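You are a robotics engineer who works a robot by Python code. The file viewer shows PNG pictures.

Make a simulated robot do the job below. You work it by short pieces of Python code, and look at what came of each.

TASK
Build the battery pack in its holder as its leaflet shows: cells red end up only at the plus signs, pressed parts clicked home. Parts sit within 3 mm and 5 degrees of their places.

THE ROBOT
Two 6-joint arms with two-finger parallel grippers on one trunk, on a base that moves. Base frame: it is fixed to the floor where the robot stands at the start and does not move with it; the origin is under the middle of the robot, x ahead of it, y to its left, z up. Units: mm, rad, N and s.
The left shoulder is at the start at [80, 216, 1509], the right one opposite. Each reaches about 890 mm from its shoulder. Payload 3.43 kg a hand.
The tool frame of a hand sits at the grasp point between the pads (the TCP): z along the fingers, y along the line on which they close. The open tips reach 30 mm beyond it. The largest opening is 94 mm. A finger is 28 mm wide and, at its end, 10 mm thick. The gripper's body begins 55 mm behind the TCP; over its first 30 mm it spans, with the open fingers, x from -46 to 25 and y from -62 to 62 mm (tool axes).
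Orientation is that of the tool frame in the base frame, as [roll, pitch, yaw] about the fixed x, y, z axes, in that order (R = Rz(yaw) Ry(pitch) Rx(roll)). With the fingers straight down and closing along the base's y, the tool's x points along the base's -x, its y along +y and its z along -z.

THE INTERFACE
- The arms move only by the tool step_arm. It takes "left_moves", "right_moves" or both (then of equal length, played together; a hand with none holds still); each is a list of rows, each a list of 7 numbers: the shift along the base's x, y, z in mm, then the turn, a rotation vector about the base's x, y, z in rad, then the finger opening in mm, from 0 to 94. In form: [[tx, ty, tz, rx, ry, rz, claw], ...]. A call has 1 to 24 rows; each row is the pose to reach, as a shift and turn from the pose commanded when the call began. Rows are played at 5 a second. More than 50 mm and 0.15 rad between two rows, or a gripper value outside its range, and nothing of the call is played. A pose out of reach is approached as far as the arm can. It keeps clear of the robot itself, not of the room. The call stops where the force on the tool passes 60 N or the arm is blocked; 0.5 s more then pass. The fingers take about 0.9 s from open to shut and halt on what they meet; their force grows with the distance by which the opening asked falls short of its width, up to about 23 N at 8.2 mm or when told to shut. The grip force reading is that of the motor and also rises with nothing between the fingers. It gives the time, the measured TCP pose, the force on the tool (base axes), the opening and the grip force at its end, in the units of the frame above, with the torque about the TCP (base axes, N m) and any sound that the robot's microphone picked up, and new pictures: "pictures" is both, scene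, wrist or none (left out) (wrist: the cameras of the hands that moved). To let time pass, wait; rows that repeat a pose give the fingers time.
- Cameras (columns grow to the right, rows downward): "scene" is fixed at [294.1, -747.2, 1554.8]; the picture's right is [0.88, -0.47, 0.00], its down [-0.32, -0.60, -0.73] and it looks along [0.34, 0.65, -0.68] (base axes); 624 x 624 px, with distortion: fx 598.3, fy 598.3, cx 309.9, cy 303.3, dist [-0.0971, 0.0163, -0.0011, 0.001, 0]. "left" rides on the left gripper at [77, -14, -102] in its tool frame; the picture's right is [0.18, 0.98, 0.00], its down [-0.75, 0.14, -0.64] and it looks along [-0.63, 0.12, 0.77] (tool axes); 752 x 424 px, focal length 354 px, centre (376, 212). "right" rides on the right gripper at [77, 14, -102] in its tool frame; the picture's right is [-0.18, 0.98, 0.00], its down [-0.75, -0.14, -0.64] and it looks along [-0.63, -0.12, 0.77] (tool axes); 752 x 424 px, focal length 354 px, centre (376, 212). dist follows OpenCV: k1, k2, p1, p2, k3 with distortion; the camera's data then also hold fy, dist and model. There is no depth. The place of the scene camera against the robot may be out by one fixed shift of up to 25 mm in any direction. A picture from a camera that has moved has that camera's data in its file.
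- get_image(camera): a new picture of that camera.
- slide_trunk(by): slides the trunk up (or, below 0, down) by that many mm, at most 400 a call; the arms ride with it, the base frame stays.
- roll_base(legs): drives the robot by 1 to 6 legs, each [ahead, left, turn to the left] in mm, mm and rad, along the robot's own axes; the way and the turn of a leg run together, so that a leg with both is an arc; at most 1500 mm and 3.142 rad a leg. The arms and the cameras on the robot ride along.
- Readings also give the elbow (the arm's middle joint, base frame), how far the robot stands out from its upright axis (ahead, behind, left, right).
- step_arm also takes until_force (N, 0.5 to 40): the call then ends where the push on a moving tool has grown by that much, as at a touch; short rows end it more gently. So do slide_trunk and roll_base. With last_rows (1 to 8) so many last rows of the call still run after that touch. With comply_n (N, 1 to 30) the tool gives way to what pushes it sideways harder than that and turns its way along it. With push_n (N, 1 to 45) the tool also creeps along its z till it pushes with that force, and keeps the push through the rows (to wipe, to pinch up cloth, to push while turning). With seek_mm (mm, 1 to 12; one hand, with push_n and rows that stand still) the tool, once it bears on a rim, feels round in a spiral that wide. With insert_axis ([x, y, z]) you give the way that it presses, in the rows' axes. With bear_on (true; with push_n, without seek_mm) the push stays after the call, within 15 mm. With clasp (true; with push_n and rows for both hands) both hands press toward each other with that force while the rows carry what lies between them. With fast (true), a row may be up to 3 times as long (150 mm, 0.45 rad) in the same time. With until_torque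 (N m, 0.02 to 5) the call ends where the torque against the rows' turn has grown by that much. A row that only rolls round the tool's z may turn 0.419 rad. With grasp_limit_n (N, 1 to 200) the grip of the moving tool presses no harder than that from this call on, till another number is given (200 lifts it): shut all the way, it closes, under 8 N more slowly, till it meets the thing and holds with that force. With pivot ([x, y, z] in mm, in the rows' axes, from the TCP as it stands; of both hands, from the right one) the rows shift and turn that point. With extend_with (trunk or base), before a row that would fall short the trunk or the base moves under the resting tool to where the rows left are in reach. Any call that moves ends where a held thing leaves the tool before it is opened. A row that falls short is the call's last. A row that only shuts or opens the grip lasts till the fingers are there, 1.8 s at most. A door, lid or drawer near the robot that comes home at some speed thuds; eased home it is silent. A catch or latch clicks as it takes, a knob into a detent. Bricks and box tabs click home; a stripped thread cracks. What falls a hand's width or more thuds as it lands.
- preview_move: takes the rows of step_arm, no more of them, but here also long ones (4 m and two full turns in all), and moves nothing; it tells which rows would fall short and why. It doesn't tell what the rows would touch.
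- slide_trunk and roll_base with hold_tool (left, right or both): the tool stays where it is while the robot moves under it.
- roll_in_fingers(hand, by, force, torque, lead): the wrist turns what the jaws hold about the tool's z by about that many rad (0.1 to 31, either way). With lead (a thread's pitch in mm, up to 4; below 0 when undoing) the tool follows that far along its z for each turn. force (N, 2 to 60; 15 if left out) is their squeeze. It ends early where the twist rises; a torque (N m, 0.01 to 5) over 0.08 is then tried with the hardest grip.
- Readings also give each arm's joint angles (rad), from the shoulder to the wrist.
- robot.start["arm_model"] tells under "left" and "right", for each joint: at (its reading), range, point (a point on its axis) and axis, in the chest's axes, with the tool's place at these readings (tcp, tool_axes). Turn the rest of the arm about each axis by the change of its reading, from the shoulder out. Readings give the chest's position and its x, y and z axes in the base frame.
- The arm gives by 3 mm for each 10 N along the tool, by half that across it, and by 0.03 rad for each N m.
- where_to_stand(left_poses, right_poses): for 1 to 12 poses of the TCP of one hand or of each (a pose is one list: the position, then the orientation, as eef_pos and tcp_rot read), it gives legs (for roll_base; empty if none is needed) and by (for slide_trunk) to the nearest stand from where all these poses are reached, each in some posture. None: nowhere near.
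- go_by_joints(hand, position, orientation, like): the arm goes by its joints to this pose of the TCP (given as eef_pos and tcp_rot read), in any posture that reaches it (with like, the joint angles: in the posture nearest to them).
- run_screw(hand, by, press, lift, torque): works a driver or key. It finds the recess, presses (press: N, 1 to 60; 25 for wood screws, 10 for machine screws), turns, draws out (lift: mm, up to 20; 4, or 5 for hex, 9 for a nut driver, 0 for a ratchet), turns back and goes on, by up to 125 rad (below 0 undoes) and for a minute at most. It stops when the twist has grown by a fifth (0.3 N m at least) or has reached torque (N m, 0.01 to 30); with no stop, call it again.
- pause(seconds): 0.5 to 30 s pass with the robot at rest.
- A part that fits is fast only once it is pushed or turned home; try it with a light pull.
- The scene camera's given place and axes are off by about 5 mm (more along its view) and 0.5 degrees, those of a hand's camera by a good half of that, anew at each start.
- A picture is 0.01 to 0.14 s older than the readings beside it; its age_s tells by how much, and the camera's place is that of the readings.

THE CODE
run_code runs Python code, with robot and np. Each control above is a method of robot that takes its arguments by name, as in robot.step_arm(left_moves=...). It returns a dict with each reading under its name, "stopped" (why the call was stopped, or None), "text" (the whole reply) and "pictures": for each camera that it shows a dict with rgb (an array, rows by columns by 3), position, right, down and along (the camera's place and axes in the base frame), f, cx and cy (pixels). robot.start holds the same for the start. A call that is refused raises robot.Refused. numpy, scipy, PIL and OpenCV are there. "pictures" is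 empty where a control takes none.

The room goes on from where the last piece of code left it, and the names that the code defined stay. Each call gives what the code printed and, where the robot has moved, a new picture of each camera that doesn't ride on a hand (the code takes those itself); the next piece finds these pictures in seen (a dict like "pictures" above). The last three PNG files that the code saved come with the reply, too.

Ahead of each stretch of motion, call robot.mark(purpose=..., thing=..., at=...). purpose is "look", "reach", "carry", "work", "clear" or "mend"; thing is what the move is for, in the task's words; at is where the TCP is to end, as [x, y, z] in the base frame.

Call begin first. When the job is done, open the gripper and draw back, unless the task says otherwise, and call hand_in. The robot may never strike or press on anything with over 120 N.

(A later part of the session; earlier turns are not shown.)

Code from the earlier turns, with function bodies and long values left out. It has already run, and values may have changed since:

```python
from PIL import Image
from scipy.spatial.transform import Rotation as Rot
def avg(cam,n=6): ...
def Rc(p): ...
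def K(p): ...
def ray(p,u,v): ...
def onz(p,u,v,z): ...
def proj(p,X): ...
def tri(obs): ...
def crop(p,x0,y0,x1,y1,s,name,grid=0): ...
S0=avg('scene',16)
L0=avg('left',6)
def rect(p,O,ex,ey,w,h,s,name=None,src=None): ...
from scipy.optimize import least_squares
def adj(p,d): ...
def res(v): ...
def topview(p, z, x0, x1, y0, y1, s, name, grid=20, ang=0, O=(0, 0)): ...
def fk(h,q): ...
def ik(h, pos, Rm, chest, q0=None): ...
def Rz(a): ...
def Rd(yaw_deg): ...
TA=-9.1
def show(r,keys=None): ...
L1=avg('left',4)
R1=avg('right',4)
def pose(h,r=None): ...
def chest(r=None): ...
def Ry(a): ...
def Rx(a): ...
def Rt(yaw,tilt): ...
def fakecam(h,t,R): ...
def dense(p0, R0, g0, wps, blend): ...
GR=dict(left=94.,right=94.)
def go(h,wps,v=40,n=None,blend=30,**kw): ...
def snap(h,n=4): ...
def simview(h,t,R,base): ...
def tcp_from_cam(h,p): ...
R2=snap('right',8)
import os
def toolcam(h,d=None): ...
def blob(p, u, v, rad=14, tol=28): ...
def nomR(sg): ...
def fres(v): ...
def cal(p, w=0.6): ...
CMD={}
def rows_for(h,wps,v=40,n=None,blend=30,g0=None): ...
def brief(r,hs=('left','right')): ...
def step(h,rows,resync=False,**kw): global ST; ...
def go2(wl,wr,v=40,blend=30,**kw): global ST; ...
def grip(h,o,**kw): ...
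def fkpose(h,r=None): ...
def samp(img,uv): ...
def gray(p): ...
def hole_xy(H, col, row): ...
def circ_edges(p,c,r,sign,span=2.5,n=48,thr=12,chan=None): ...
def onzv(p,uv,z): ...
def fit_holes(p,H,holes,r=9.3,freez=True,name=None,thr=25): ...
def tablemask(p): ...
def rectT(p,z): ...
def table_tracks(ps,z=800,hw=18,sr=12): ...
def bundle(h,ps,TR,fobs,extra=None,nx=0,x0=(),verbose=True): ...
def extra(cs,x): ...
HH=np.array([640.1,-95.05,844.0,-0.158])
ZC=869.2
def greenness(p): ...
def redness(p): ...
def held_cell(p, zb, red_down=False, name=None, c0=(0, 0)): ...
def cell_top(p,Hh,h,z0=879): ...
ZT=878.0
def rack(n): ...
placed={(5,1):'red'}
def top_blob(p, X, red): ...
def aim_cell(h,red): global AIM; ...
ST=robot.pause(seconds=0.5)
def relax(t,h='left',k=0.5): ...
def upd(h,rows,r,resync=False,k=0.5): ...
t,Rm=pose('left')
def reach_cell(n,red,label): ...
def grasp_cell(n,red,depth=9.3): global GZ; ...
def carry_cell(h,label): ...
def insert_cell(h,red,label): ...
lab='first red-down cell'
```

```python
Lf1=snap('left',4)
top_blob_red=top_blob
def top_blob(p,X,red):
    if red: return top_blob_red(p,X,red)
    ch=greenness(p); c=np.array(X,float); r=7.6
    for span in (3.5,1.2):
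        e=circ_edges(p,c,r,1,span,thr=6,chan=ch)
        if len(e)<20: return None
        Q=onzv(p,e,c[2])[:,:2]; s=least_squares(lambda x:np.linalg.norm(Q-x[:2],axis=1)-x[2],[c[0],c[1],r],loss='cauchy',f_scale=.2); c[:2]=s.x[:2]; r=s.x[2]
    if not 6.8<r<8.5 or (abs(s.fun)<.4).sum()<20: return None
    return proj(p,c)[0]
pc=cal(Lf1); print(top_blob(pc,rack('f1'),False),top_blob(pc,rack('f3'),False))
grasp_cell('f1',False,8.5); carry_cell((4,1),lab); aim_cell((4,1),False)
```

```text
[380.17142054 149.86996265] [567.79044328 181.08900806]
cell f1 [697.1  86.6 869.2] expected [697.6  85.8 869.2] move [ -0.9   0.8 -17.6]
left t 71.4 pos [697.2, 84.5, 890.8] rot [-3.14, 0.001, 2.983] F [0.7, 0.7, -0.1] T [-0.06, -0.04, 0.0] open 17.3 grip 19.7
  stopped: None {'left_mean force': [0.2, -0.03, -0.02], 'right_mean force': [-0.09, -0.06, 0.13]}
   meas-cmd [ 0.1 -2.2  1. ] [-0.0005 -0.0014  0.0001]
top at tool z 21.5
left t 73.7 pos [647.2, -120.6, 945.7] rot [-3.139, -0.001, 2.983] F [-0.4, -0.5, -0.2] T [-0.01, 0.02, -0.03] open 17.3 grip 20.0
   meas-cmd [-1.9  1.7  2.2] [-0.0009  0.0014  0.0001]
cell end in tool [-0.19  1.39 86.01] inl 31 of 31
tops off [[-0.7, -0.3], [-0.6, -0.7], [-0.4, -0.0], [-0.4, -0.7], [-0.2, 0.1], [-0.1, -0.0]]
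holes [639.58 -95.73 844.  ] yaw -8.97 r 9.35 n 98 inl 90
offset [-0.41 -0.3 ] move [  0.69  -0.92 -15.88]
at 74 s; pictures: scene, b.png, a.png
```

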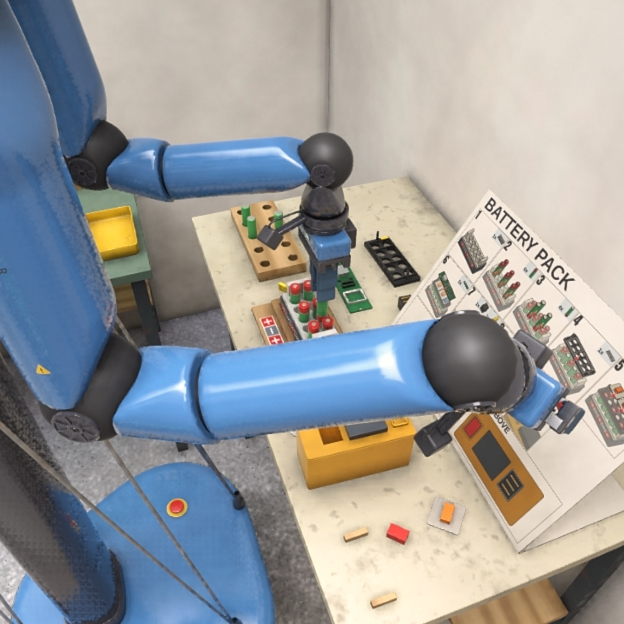

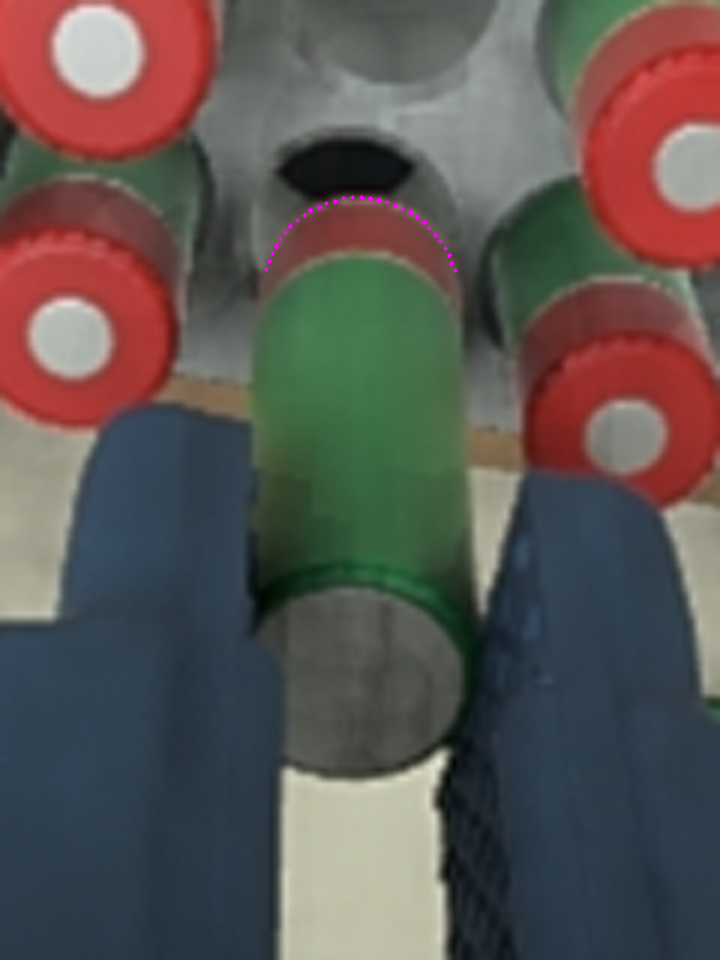

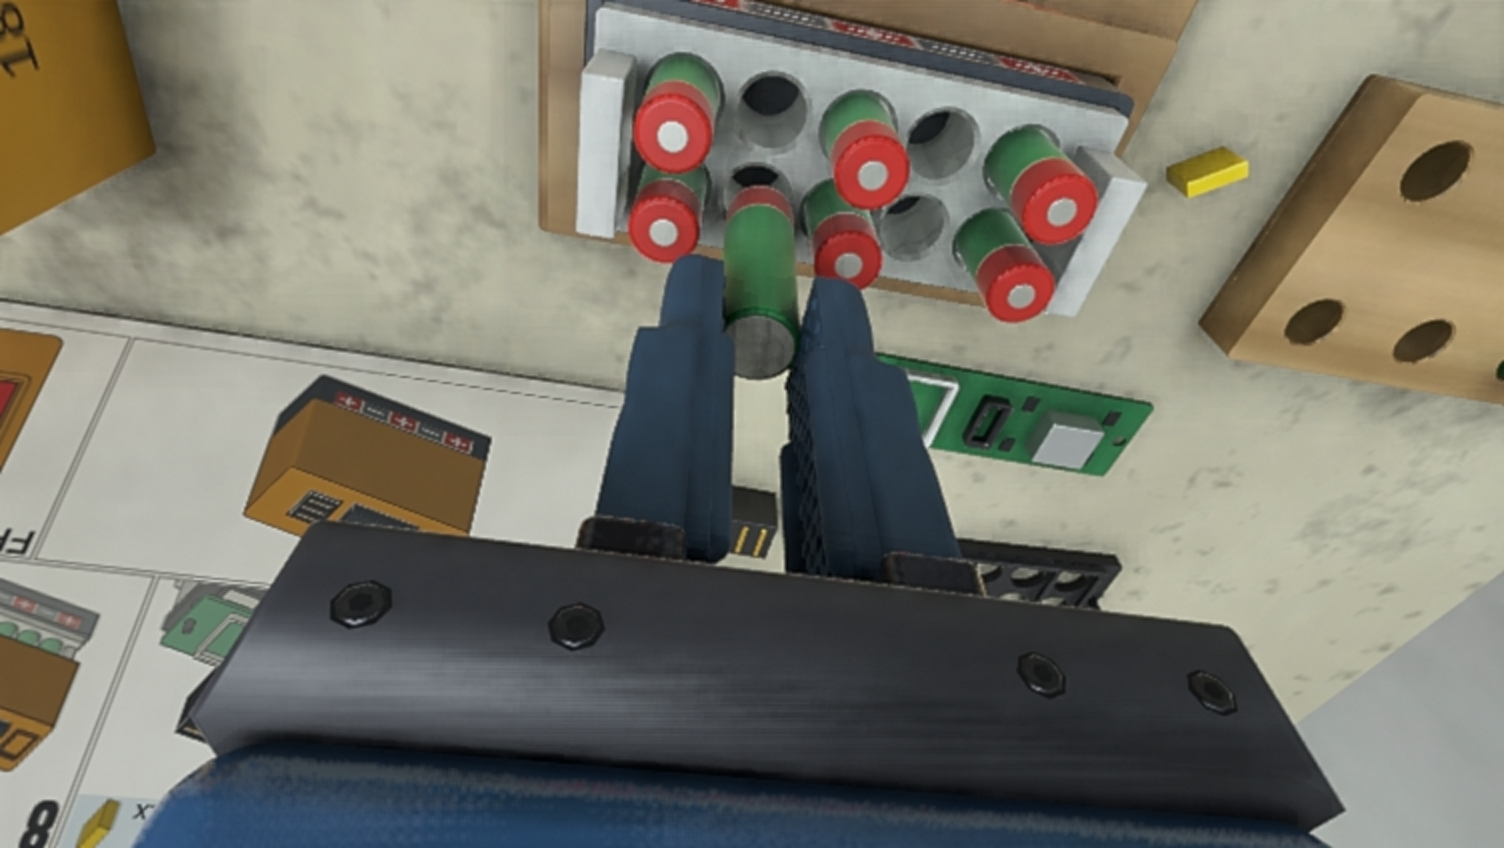

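```python
insert_cell((4,1),False,lab)
lab='second red-down cell'
reach_cell('n3',False,lab); grasp_cell('n3',False,8.7); carry_cell((4,0),lab); aim_cell((4,0),False)
```

```text
left t 75.5 pos [648.4, -122.6, 908.2] rot [3.141, -0.001, 2.983] F [-0.1, 1.5, -0.1] T [0.15, 0.06, 0.0] open 17.3 grip 20.3
   meas-cmd [-0.2 -0.2 -1.5] [0.0027 0.0002 0.    ]
left t 76.2 pos [649.3, -124.7, 907.9] rot [3.141, -0.001, 2.983] F [-0.9, 1.4, 0.5] T [0.0, -0.03, 0.02] open 29.9 grip 0.1
  stopped: None {'left_mean force': [-0.06, 1.29, 0.44], 'right_mean force': [-0.15, -0.06, 0.15]}
   meas-cmd [ 0.8 -2.2 -1.1] [0.0013 0.0001 0.    ]
seated top off [ 0.7 -1.2  0. ]
left t 78.9 pos [657.5, 184.2, 904.6] rot [3.138, -0.004, 2.984] F [-0.5, -0.8, 0.2] T [0.0, 0.02, 0.03] open 30.1 grip 0.0
   meas-cmd [ 0.2 -1.  -2.6] [0.0042 0.0034 0.0012]
cell n3 [656.5 185.4 869.2] expected [656.8 185.5 869.2] move [ -0.6   1.  -15.5]
left t 80.6 pos [657.1, 184.3, 892.6] rot [-3.141, -0.002, 2.982] F [-0.4, -0.4, 0.3] T [0.01, 0.05, 0.02] open 17.0 grip 20.3
  stopped: None {'left_mean force': [0.17, 0.19, 0.11], 'right_mean force': [0.27, -0.3, -0.21]}
   meas-cmd [ 0.3 -1.4  2.2] [-0.0024  0.0004 -0.0014]
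top at tool z 23.1
left t 83.4 pos [624.8, -117.6, 947.7] rot [-3.139, 0.0, 2.982] F [0.9, 0.1, -1.3] T [0.0, 0.0, 0.0] open 17.0 grip 20.4
   meas-cmd [-0.6  0.9  2.6] [-0.0035 -0.0015 -0.0007]
cell end in tool [-0.66  0.94 87.64] inl 31 of 31
tops off [[0.5, -1.2], [0.8, -1.0], [1.2, -0.0], [1.1, -0.1]]
offset [ 0.76 -0.09] move [ -0.44   0.27 -16.52]
at 83 s; pictures: scene, c.png, b.png, a.png
```

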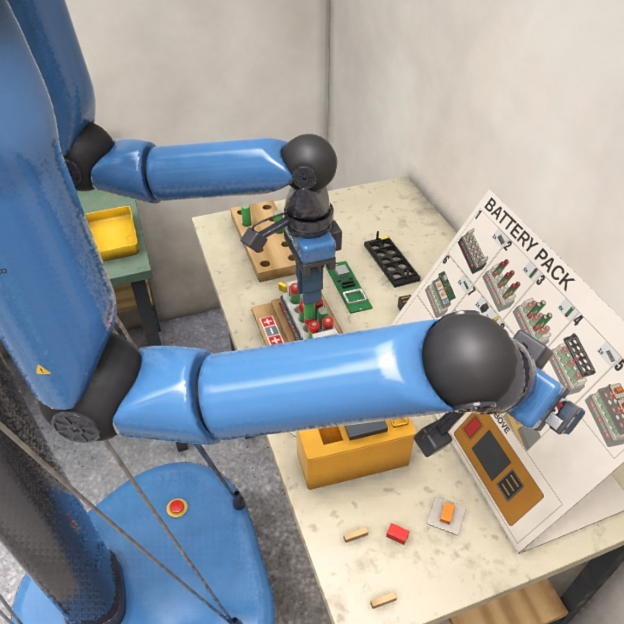

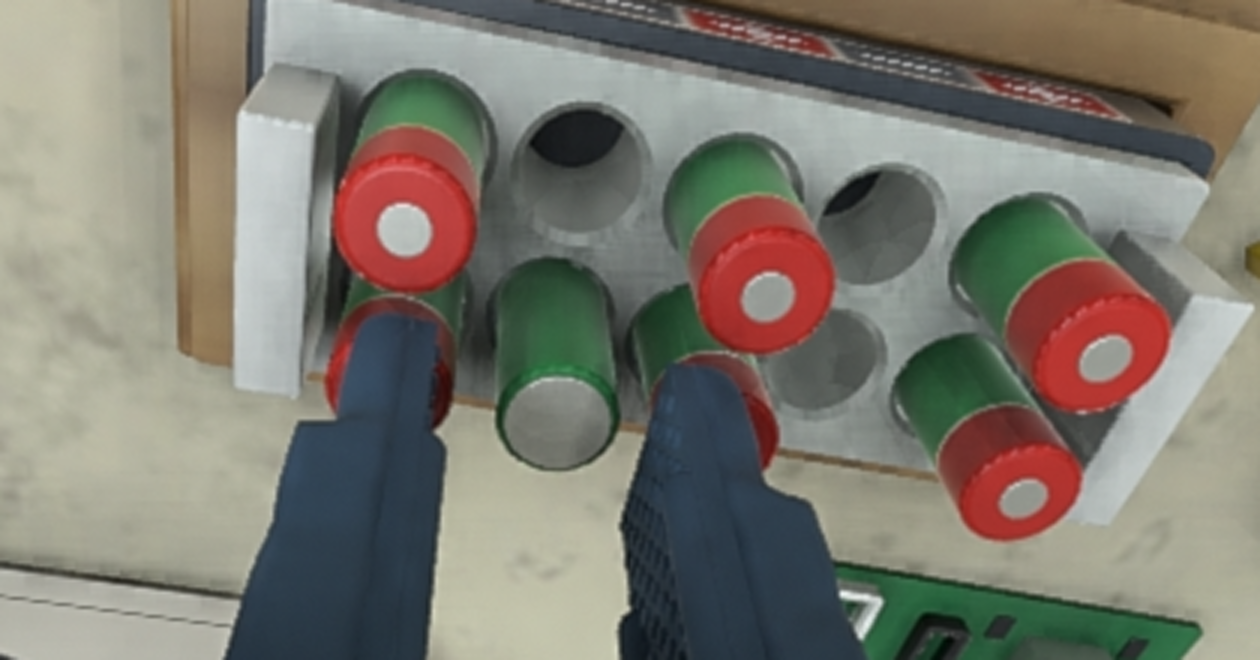

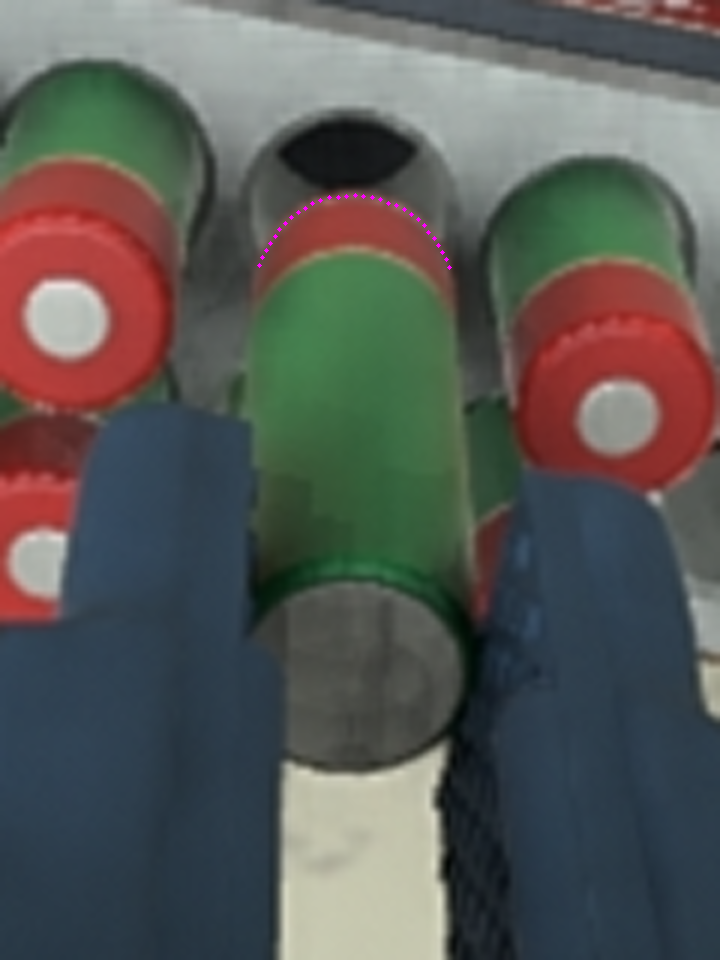

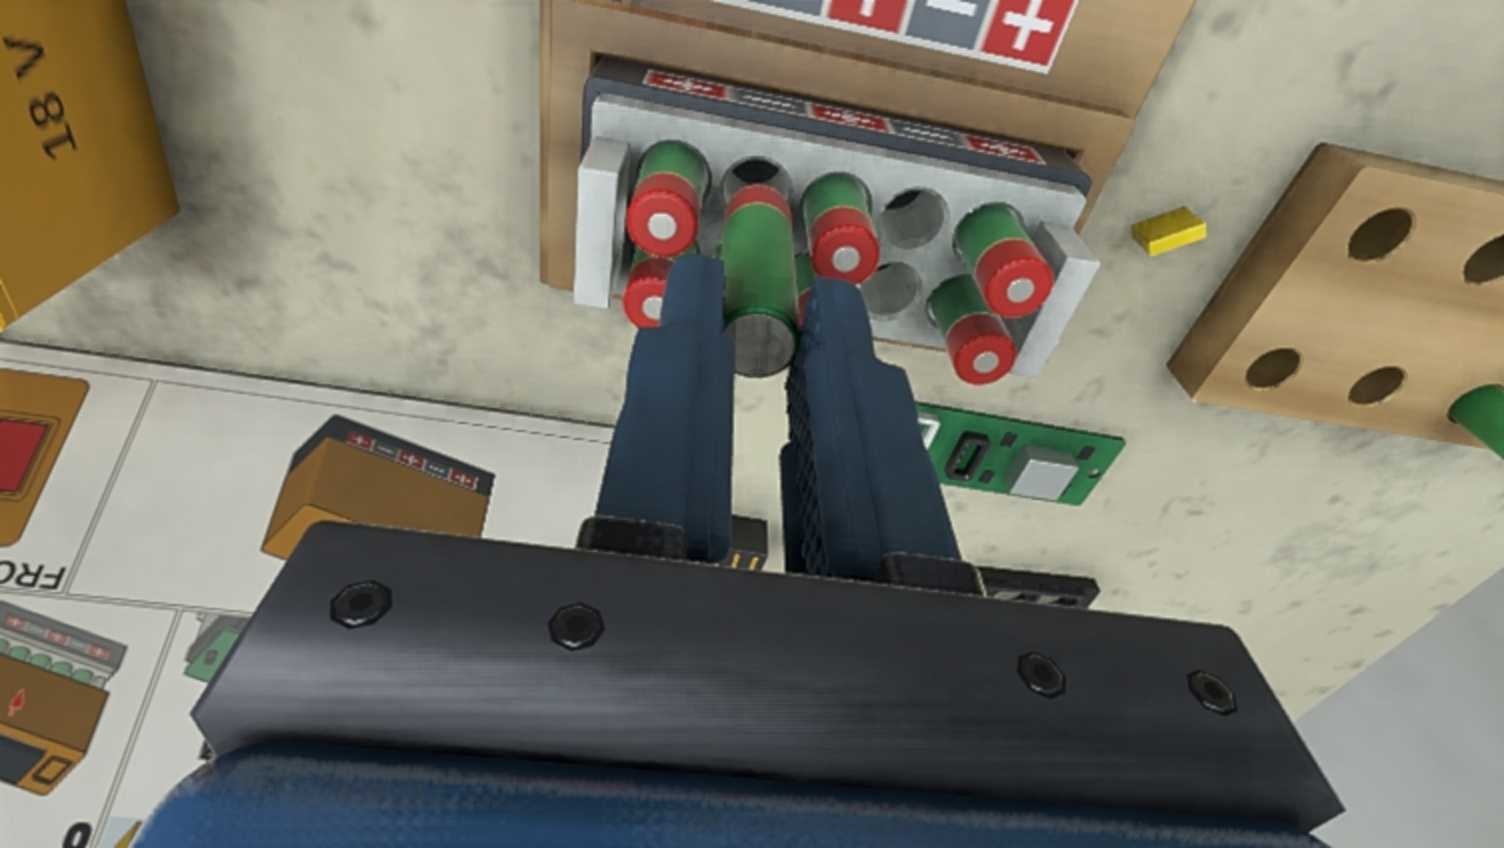

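```python
def insert_cell(h,red,label):
    d,t=AIM; d=d+[-.3,.2,0]
    dz=ZT+4.0+29.6-CMD['left'][0][2]; zs=np.r_[-6,np.linspace(-13,dz,4)]
    r=step('left',[[d[0],d[1],z,0,0,0,10] for z in zs],until_force=8)
    assert r['stopped'] is None
    robot.mark(purpose='clear',thing=label,at=CMD['left'][0].tolist())
    grip('left',30); placed[h]='red' if red else 'green'
    pc=cal(snap('left',2)); X=hole_xy(HH,*h); X[2]=ZT; c=top_blob(pc,X,red); print('seated top off',None if c is None else (onz(pc,*c,ZT)-X).round(1))
    crop(pc,200,20,620,240,3,'c.png')
def grasp_cell(n,red,depth=9.3):
    global GZ
    p=cal(snap('left',2)); t,R=p['tcpb']; c=top_blob(p,rack(n),red)
    if c is None: crop(p,0,0,752,424,2,'a.png'); raise RuntimeError('cell not found')
    X=onz(p,*c,ZC); d=X+[0,0,29.6-depth]-t-relax(t,k=.25); d[2]=ZC+29.6-depth-CMD['left'][0][2]; print('cell',n,X.round(1),'expected',rack(n).round(1),'move',d.round(1))
    assert np.linalg.norm(d[:2])<5
    step('left',[[d[0],d[1],d[2]*.55,0,0,0,30],[*d,0,0,0,30],[*d,0,0,0,10]]+[[*d,0,0,0,10]]*2)
    assert 15<ST['left_opening']<18.5 and ST['left_gripper_force']>12
    p=cal(snap('left',2)); t,R=p['tcpb']; GZ=.5*(t[2]+CMD['left'][0][2])-ZC; print('top at tool z',round(GZ,1))
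insert_cell((4,0),False,lab)
lab='third red-down cell'
reach_cell('f3',False,lab); grasp_cell('f3',False,9); carry_cell((2,1),lab); aim_cell((2,1),False)
```

```text
left t 85.2 pos [625.2, -116.5, 908.9] rot [-3.139, -0.002, 2.982] F [-0.3, -0.6, -0.5] T [-0.09, 0.04, -0.01] open 16.8 grip 20.5
   meas-cmd [ 0.8  1.1 -2.7] [-0.0014  0.0012 -0.0003]
left t 86.0 pos [626.7, -115.5, 911.0] rot [-3.136, 0.0, 2.983] F [-0.3, 0.3, -0.5] T [-0.03, 0.02, 0.0] open 30.0 grip 0.0
  stopped: None {'left_mean force': [-0.49, -0.65, -0.72], 'right_mean force': [-0.03, -0.01, -0.13]}
   meas-cmd [1.9 1.5 0.8] [-0.004  -0.0009  0.0008]
seated top off [1.5 0.6 0. ]
left t 88.4 pos [714.2, 175.2, 906.4] rot [3.136, 0.003, 2.983] F [-0.1, 0.0, 0.2] T [0.03, -0.01, -0.01] open 30.0 grip 0.1
   meas-cmd [ 1.6 -1.1 -0.8] [ 0.005  -0.0038  0.0002]
cell f3 [711.8 176.3 869.2] expected [712.1 176.6 869.2] move [ -2.2   1.  -17. ]
left t 90.3 pos [712.3, 177.6, 890.9] rot [3.138, 0.001, 2.983] F [1.6, 0.6, 0.2] T [0.01, 0.01, 0.01] open 16.9 grip 20.4
  stopped: None {'left_mean force': [0.51, -0.26, 0.26], 'right_mean force': [0.02, -0.08, 0.06]}
   meas-cmd [1.2 0.8 1.1] [0.0009 0.0004 0.0001]
top at tool z 21.6
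left t 93.0 pos [654.4, -76.2, 942.8] rot [3.138, 0.001, 2.983] F [0.2, 0.0, -0.7] T [0.03, 0.02, 0.02] open 17.5 grip 20.2
   meas-cmd [-2.2 -1.3 -0.8] [0.0004 0.0002 0.0001]
cell end in tool [-1.67 -0.44 86.08] inl 31 of 31
tops off [[2.4, -1.3], [2.5, -1.3], [2.9, -0.2], [2.6, -1.0], [2.1, -1.1]]
offset [ 2.47 -1.08] move [  1.73   2.49 -13.27]
Traceback (most recent call last):
  File "code33", line 22, in <module>
    reach_cell('f3',False,lab); grasp_cell('f3',False,9); carry_cell((2,1),lab); aim_cell((2,1),False)
                                                                                 ~~~~~~~~^^^^^^^^^^^^^
  File "code24", line 50, in aim_cell
    assert np.linalg.norm(d[:2])<4.5 and np.linalg.norm(off)<2.5
           ^^^^^^^^^^^^^^^^^^^^^^^^^^^^^^^^^^^^^^^^^^^^^^^^^^^^^
AssertionError
at 93 s; pictures: scene, c.png, b.png, a.png
```

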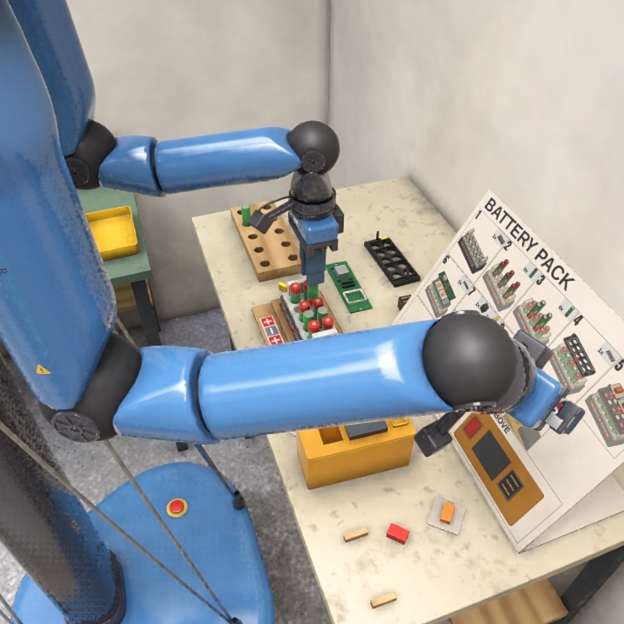

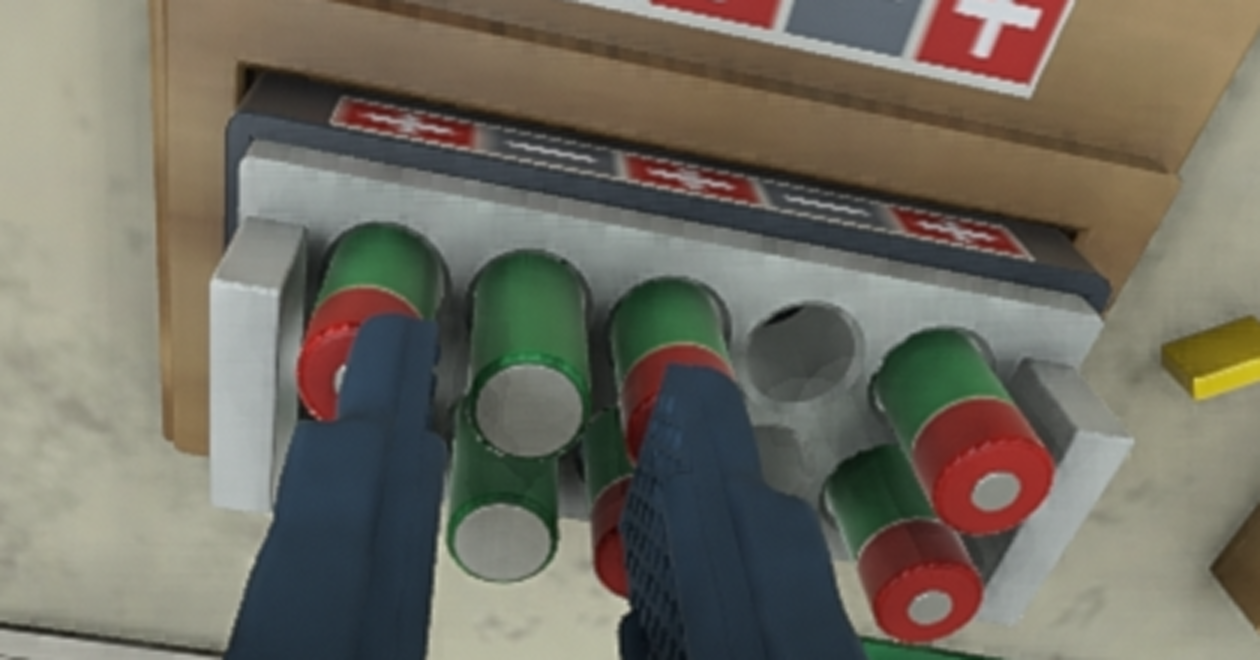

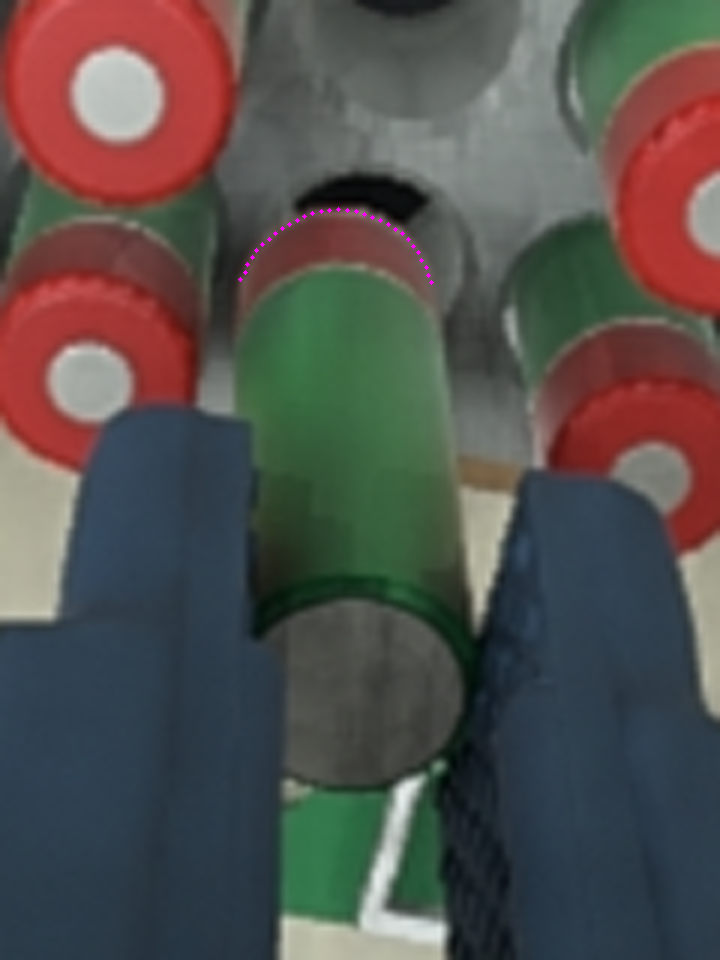

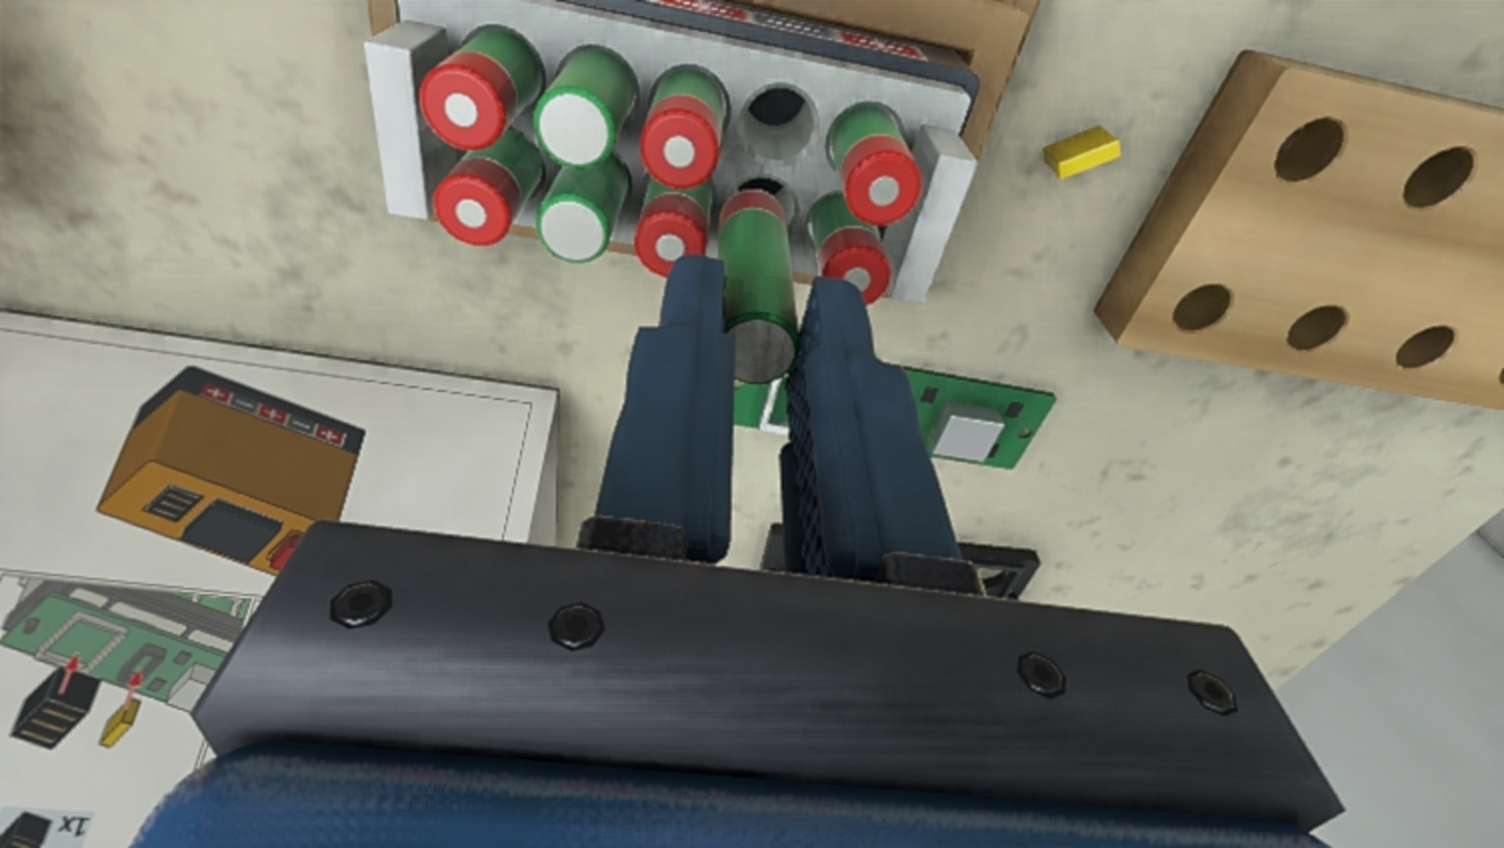

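```python
def aim_cell(h,red):
    global AIM
    p=snap('left',2); pc=cal(p); t,R=pc['tcpb']; ce=held_cell(p,GZ+65,red_down=not red,name='b.png')
    offs=[]
    for k,col in placed.items():
        X=hole_xy(HH,*k); X[2]=ZT
        if abs(k[0]-h[0])<1 or (abs(k[0]-h[0])<2 and k[1]>=h[1] and k[1]==1): continue
        c=top_blob(pc,X,col=='red')
        if c is not None: offs.append((onz(pc,*c,ZT)-X)[:2])
    print('tops off',np.round(offs,1).tolist())
    off=np.median(offs,axis=0)
    d=hole_xy(HH,*h)+np.r_[off,0]-(t+R@ce); print('offset',off.round(2),'move',d.round(2)); crop(p,0,0,752,424,2,'a.png')
    assert np.linalg.norm(d[:2])<5 and len(offs)>=3
    AIM=(d,t)
aim_cell((2,1),False); AIM=(AIM[0]*[.85,.85,1],AIM[1])
insert_cell((2,1),False,lab)
lab='fourth red-down cell'
reach_cell('n4',False,lab); grasp_cell('n4',False,9); carry_cell((2,0),lab); aim_cell((2,0),False)
```

```text
cell end in tool [-1.66 -0.44 86.08] inl 31 of 31
tops off [[2.4, -1.3], [2.5, -1.3], [2.9, -0.2], [2.6, -1.0], [2.1, -1.1]]
offset [ 2.51 -1.15] move [  1.77   2.42 -13.27]
left t 94.7 pos [655.6, -72.2, 910.2] rot [3.137, 0.001, 2.984] F [-1.0, 0.0, 0.1] T [0.02, 0.03, 0.02] open 17.5 grip 20.0
   meas-cmd [-1.1  1.1 -1.4] [ 0.0012 -0.0001  0.001 ]
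left t 95.5 pos [656.1, -72.3, 910.7] rot [3.137, 0.001, 2.984] F [-0.3, -0.9, -0.1] T [0.01, 0.0, 0.01] open 30.1 grip 0.0
  stopped: None {'left_mean force': [-0.24, -0.17, 0.02], 'right_mean force': [-0.06, 0.14, 0.23]}
   meas-cmd [-0.1  0.4 -0.2] [ 0.0006 -0.      0.0005]
seated top off [0.5 1.  0. ]
left t 98.0 pos [662.9, 227.9, 905.5] rot [-3.139, 0.002, 2.98] F [-0.7, -0.4, -0.3] T [-0.01, 0.01, -0.01] open 30.1 grip 0.1
   meas-cmd [-1.6 -2.7 -1.7] [-0.0029 -0.0016 -0.0028]
cell n4 [663.4 230.9 869.2] expected [664.  230.9 869.2] move [  0.2   2.7 -16.5]
left t 99.7 pos [666.3, 230.7, 891.4] rot [-3.137, 0.0, 2.98] F [-1.1, 0.2, 0.9] T [-0.01, 0.01, -0.03] open 16.8 grip 20.4
  stopped: None {'left_mean force': [-0.25, -0.04, -0.06], 'right_mean force': [0.07, -0.06, 0.06]}
   meas-cmd [ 2.4 -1.3  1.6] [-0.0031  0.0015 -0.0014]
top at tool z 22.3
left t 102.6 pos [630.8, -70.3, 945.4] rot [-3.137, 0.0, 2.98] F [-0.5, -0.9, -0.7] T [0.01, 0.01, 0.0] open 16.8 grip 20.8
   meas-cmd [-2.1  0.8  1.1] [-0.0015  0.0008 -0.0007]
cell end in tool [ 0.55  0.4  86.79] inl 31 of 31
tops off [[0.4, -0.7], [0.2, -1.2], [0.5, -1.0], [0.5, -0.6], [0.1, -0.7]]
offset [ 0.36 -0.73] move [  1.5    0.11 -14.7 ]
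at 103 s; pictures: scene, c.png, b.png, a.png
```

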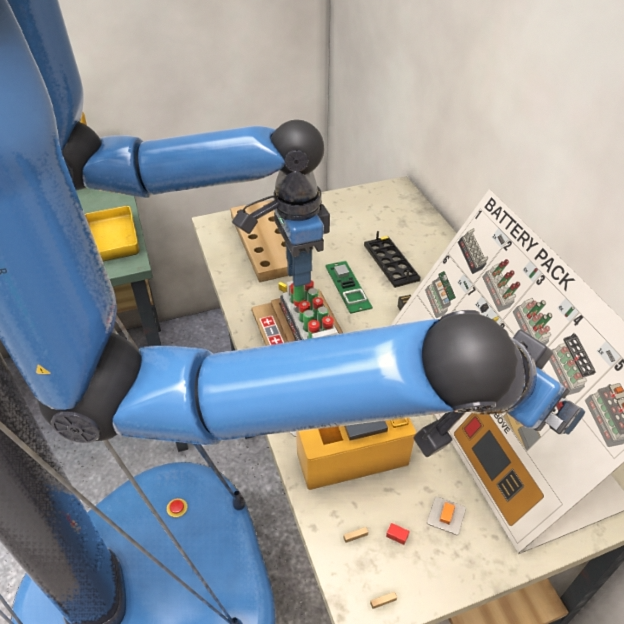

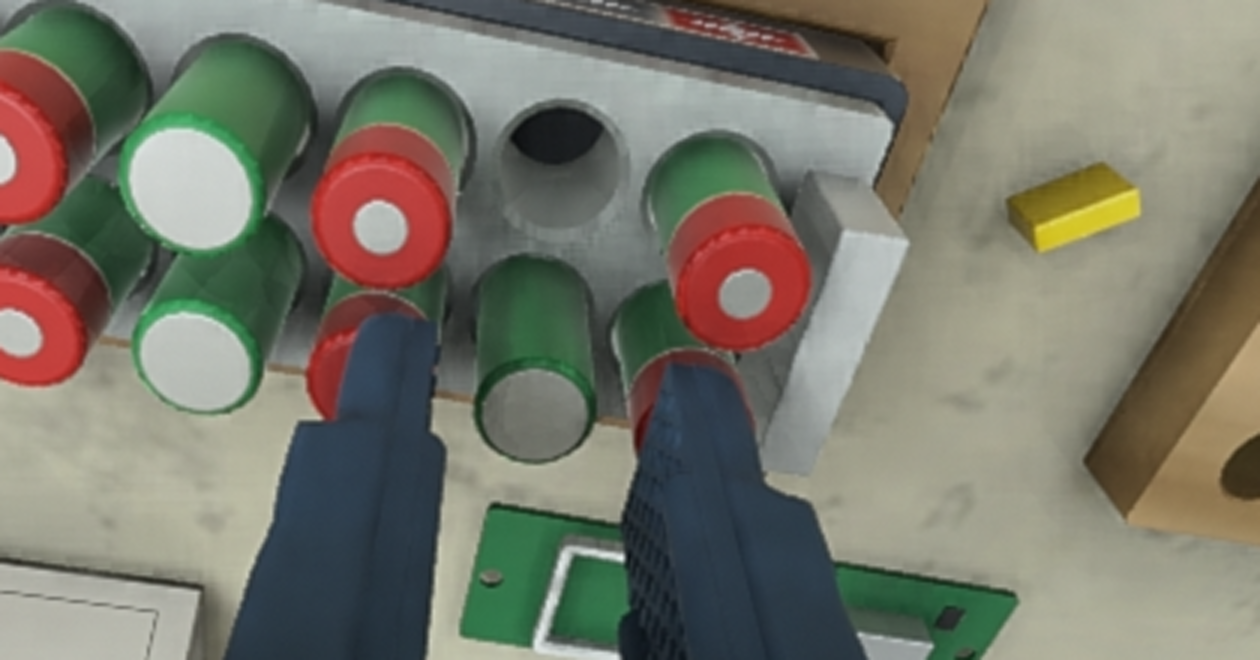

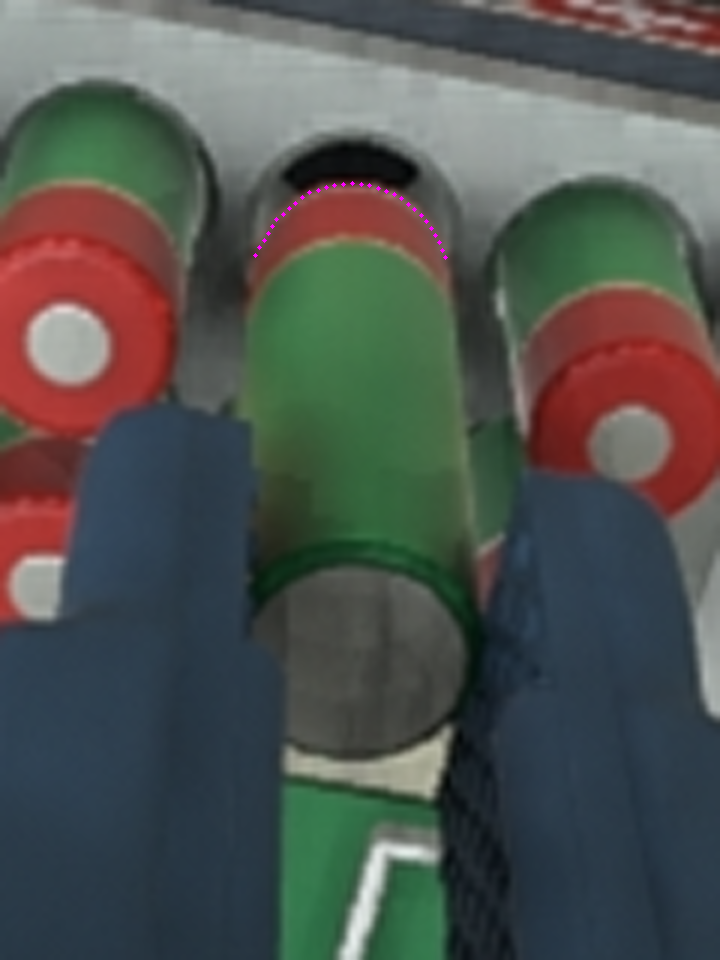

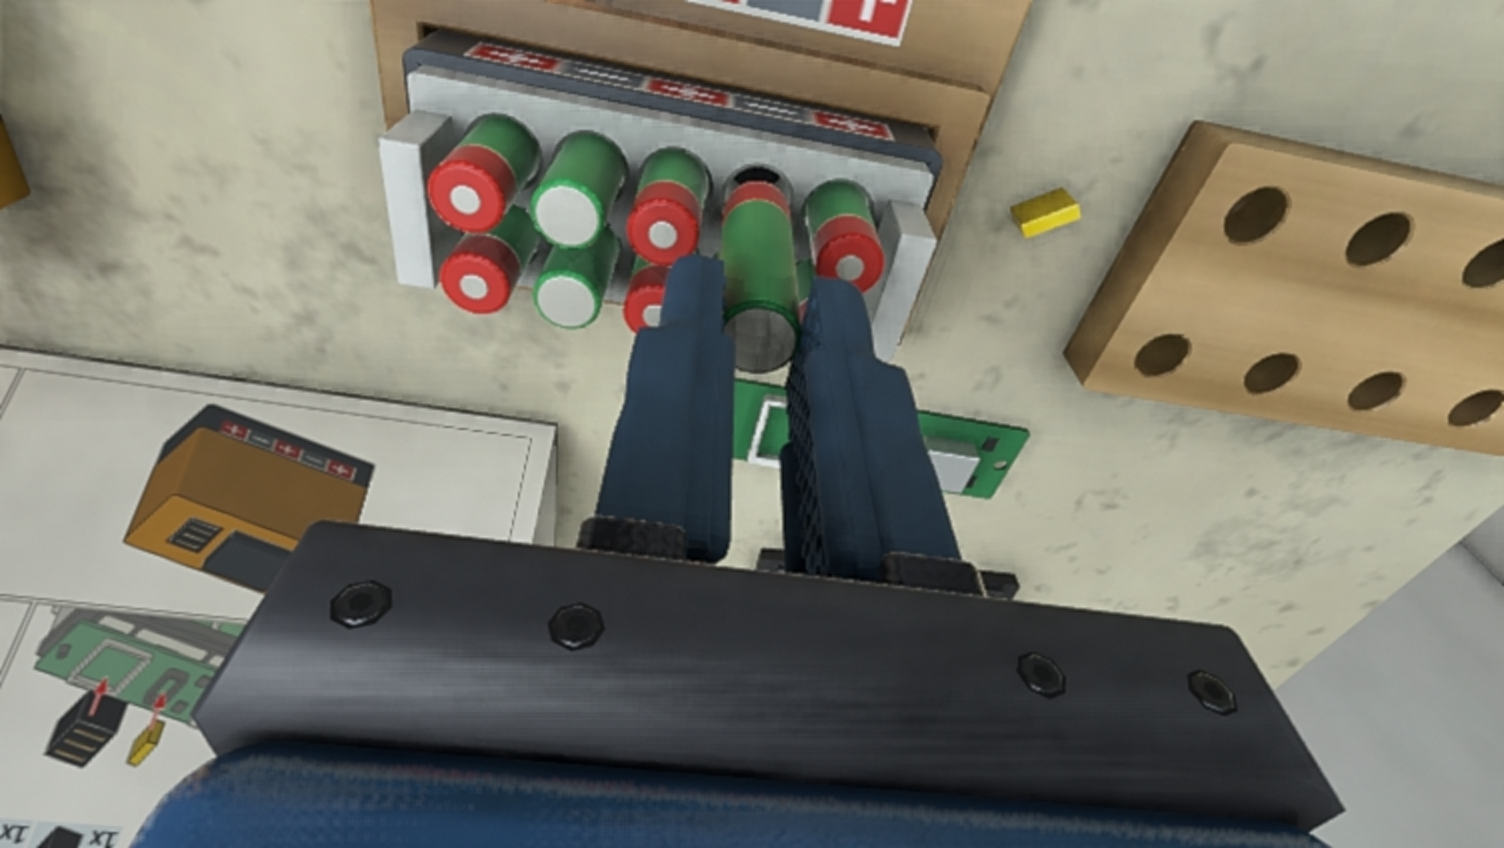

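```python
insert_cell((2,0),False,lab)
L1c=cal(L1)
topview(L1c,809,820,930,-80,100,8,'a.png',10)
crop(S0,355,222,430,295,14,'b.png',10)
```

```text
left t 104.4 pos [633.8, -67.8, 911.6] rot [-3.137, 0.0, 2.981] F [0.3, -0.5, 0.2] T [0.0, 0.01, 0.01] open 16.8 grip 20.6
   meas-cmd [0.7 2.6 0. ] [-0.0008  0.0004  0.0007]
left t 105.2 pos [634.0, -67.8, 911.3] rot [-3.137, 0.0, 2.98] F [-0.5, -0.4, -0.4] T [-0.02, -0.02, 0.0] open 29.7 grip 0.0
  stopped: None {'left_mean force': [-0.24, -0.33, -0.16], 'right_mean force': [-0.2, -0.11, -0.13]}
   meas-cmd [ 0.6  1.3 -0.3] [-0.0004  0.0002 -0.0007]
seated top off [2.  1.1 0. ]
at 105 s; pictures: scene, c.png, a.png, b.png
```

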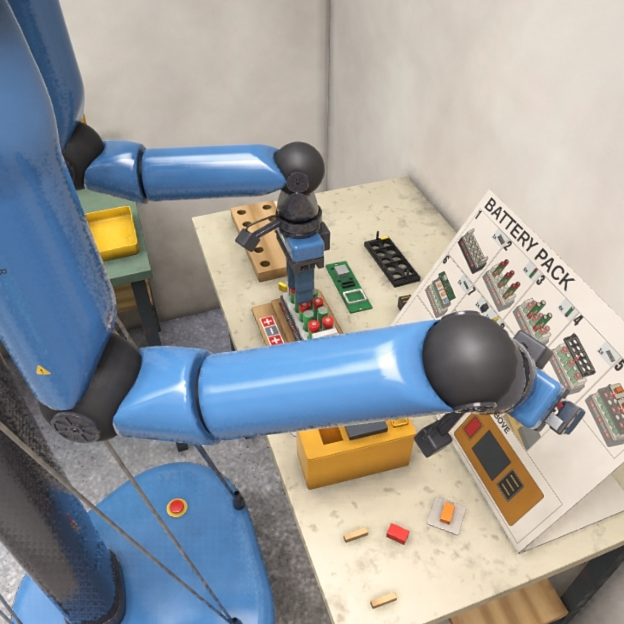

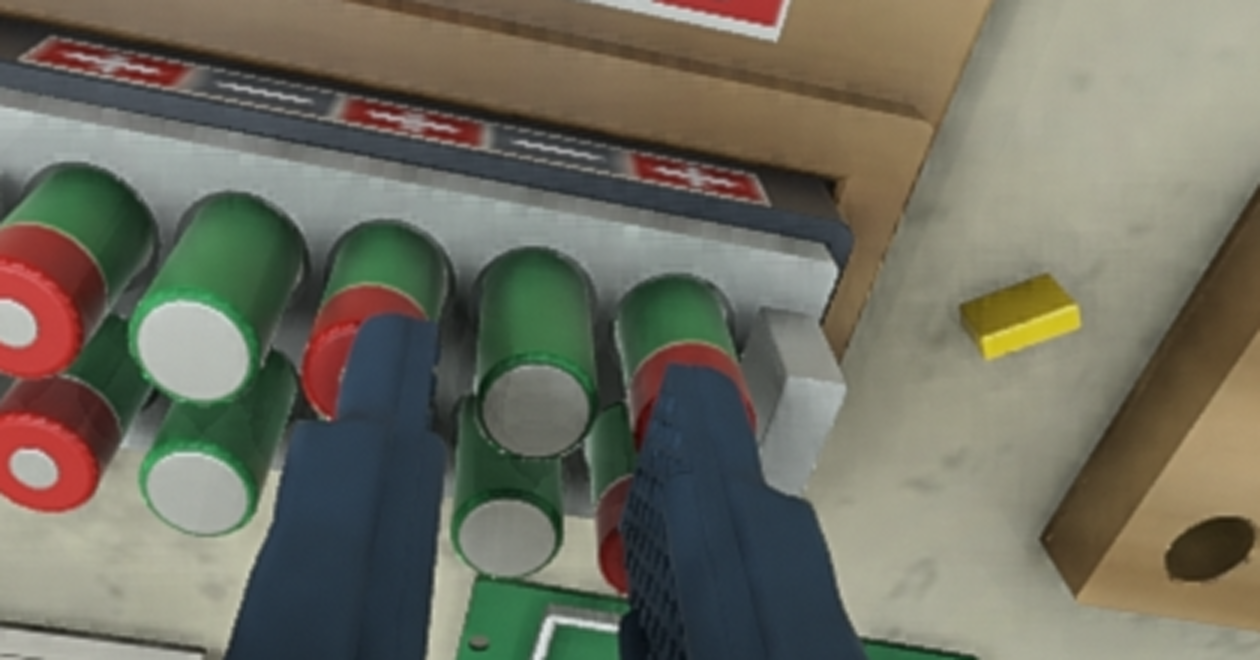

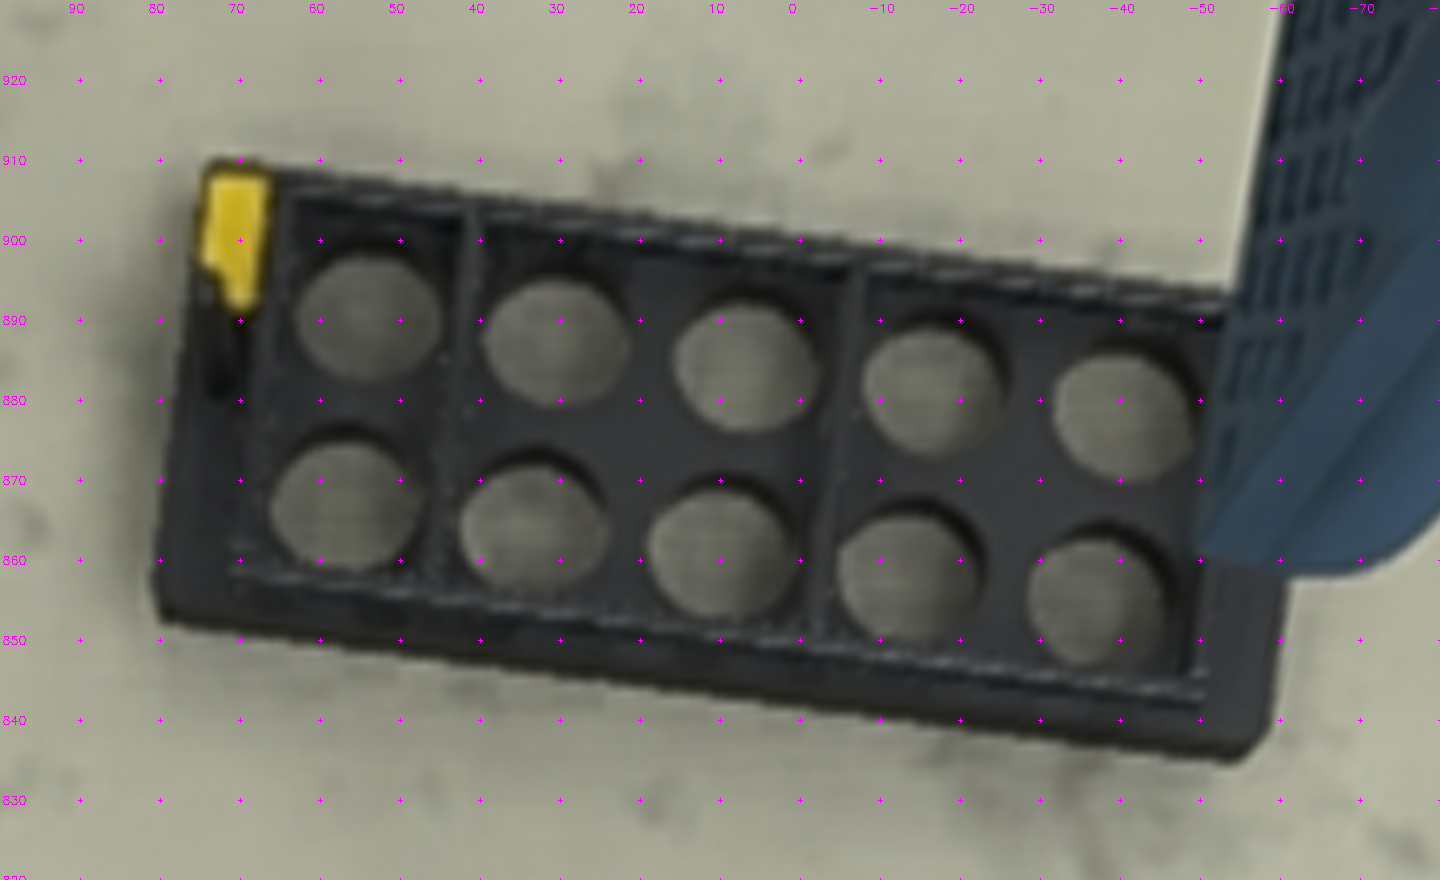

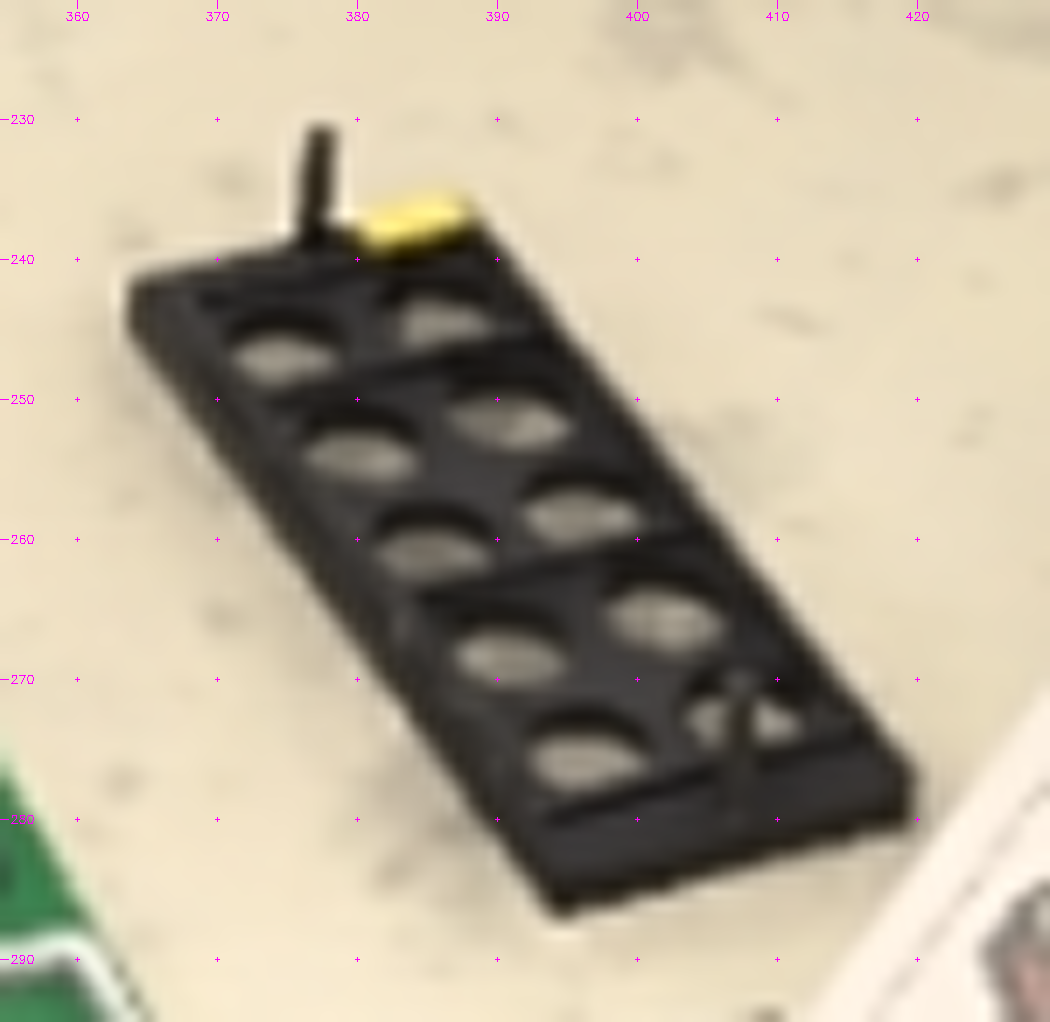

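```python
a=crop(R2,220,140,300,260,8,'t.png',10); b=crop(R2,470,95,550,215,8,'t.png',10); os.remove('t.png')
Image.fromarray(np.hstack([a,b])).save('a.png')
topview(cal(R1),801,540,700,-530,-290,6,'b.png',10)
topview(cal(L0),801,920,1020,-200,-90,8,'c.png',10)
```

```text
at 105 s; pictures: a.png, b.png, c.png
```

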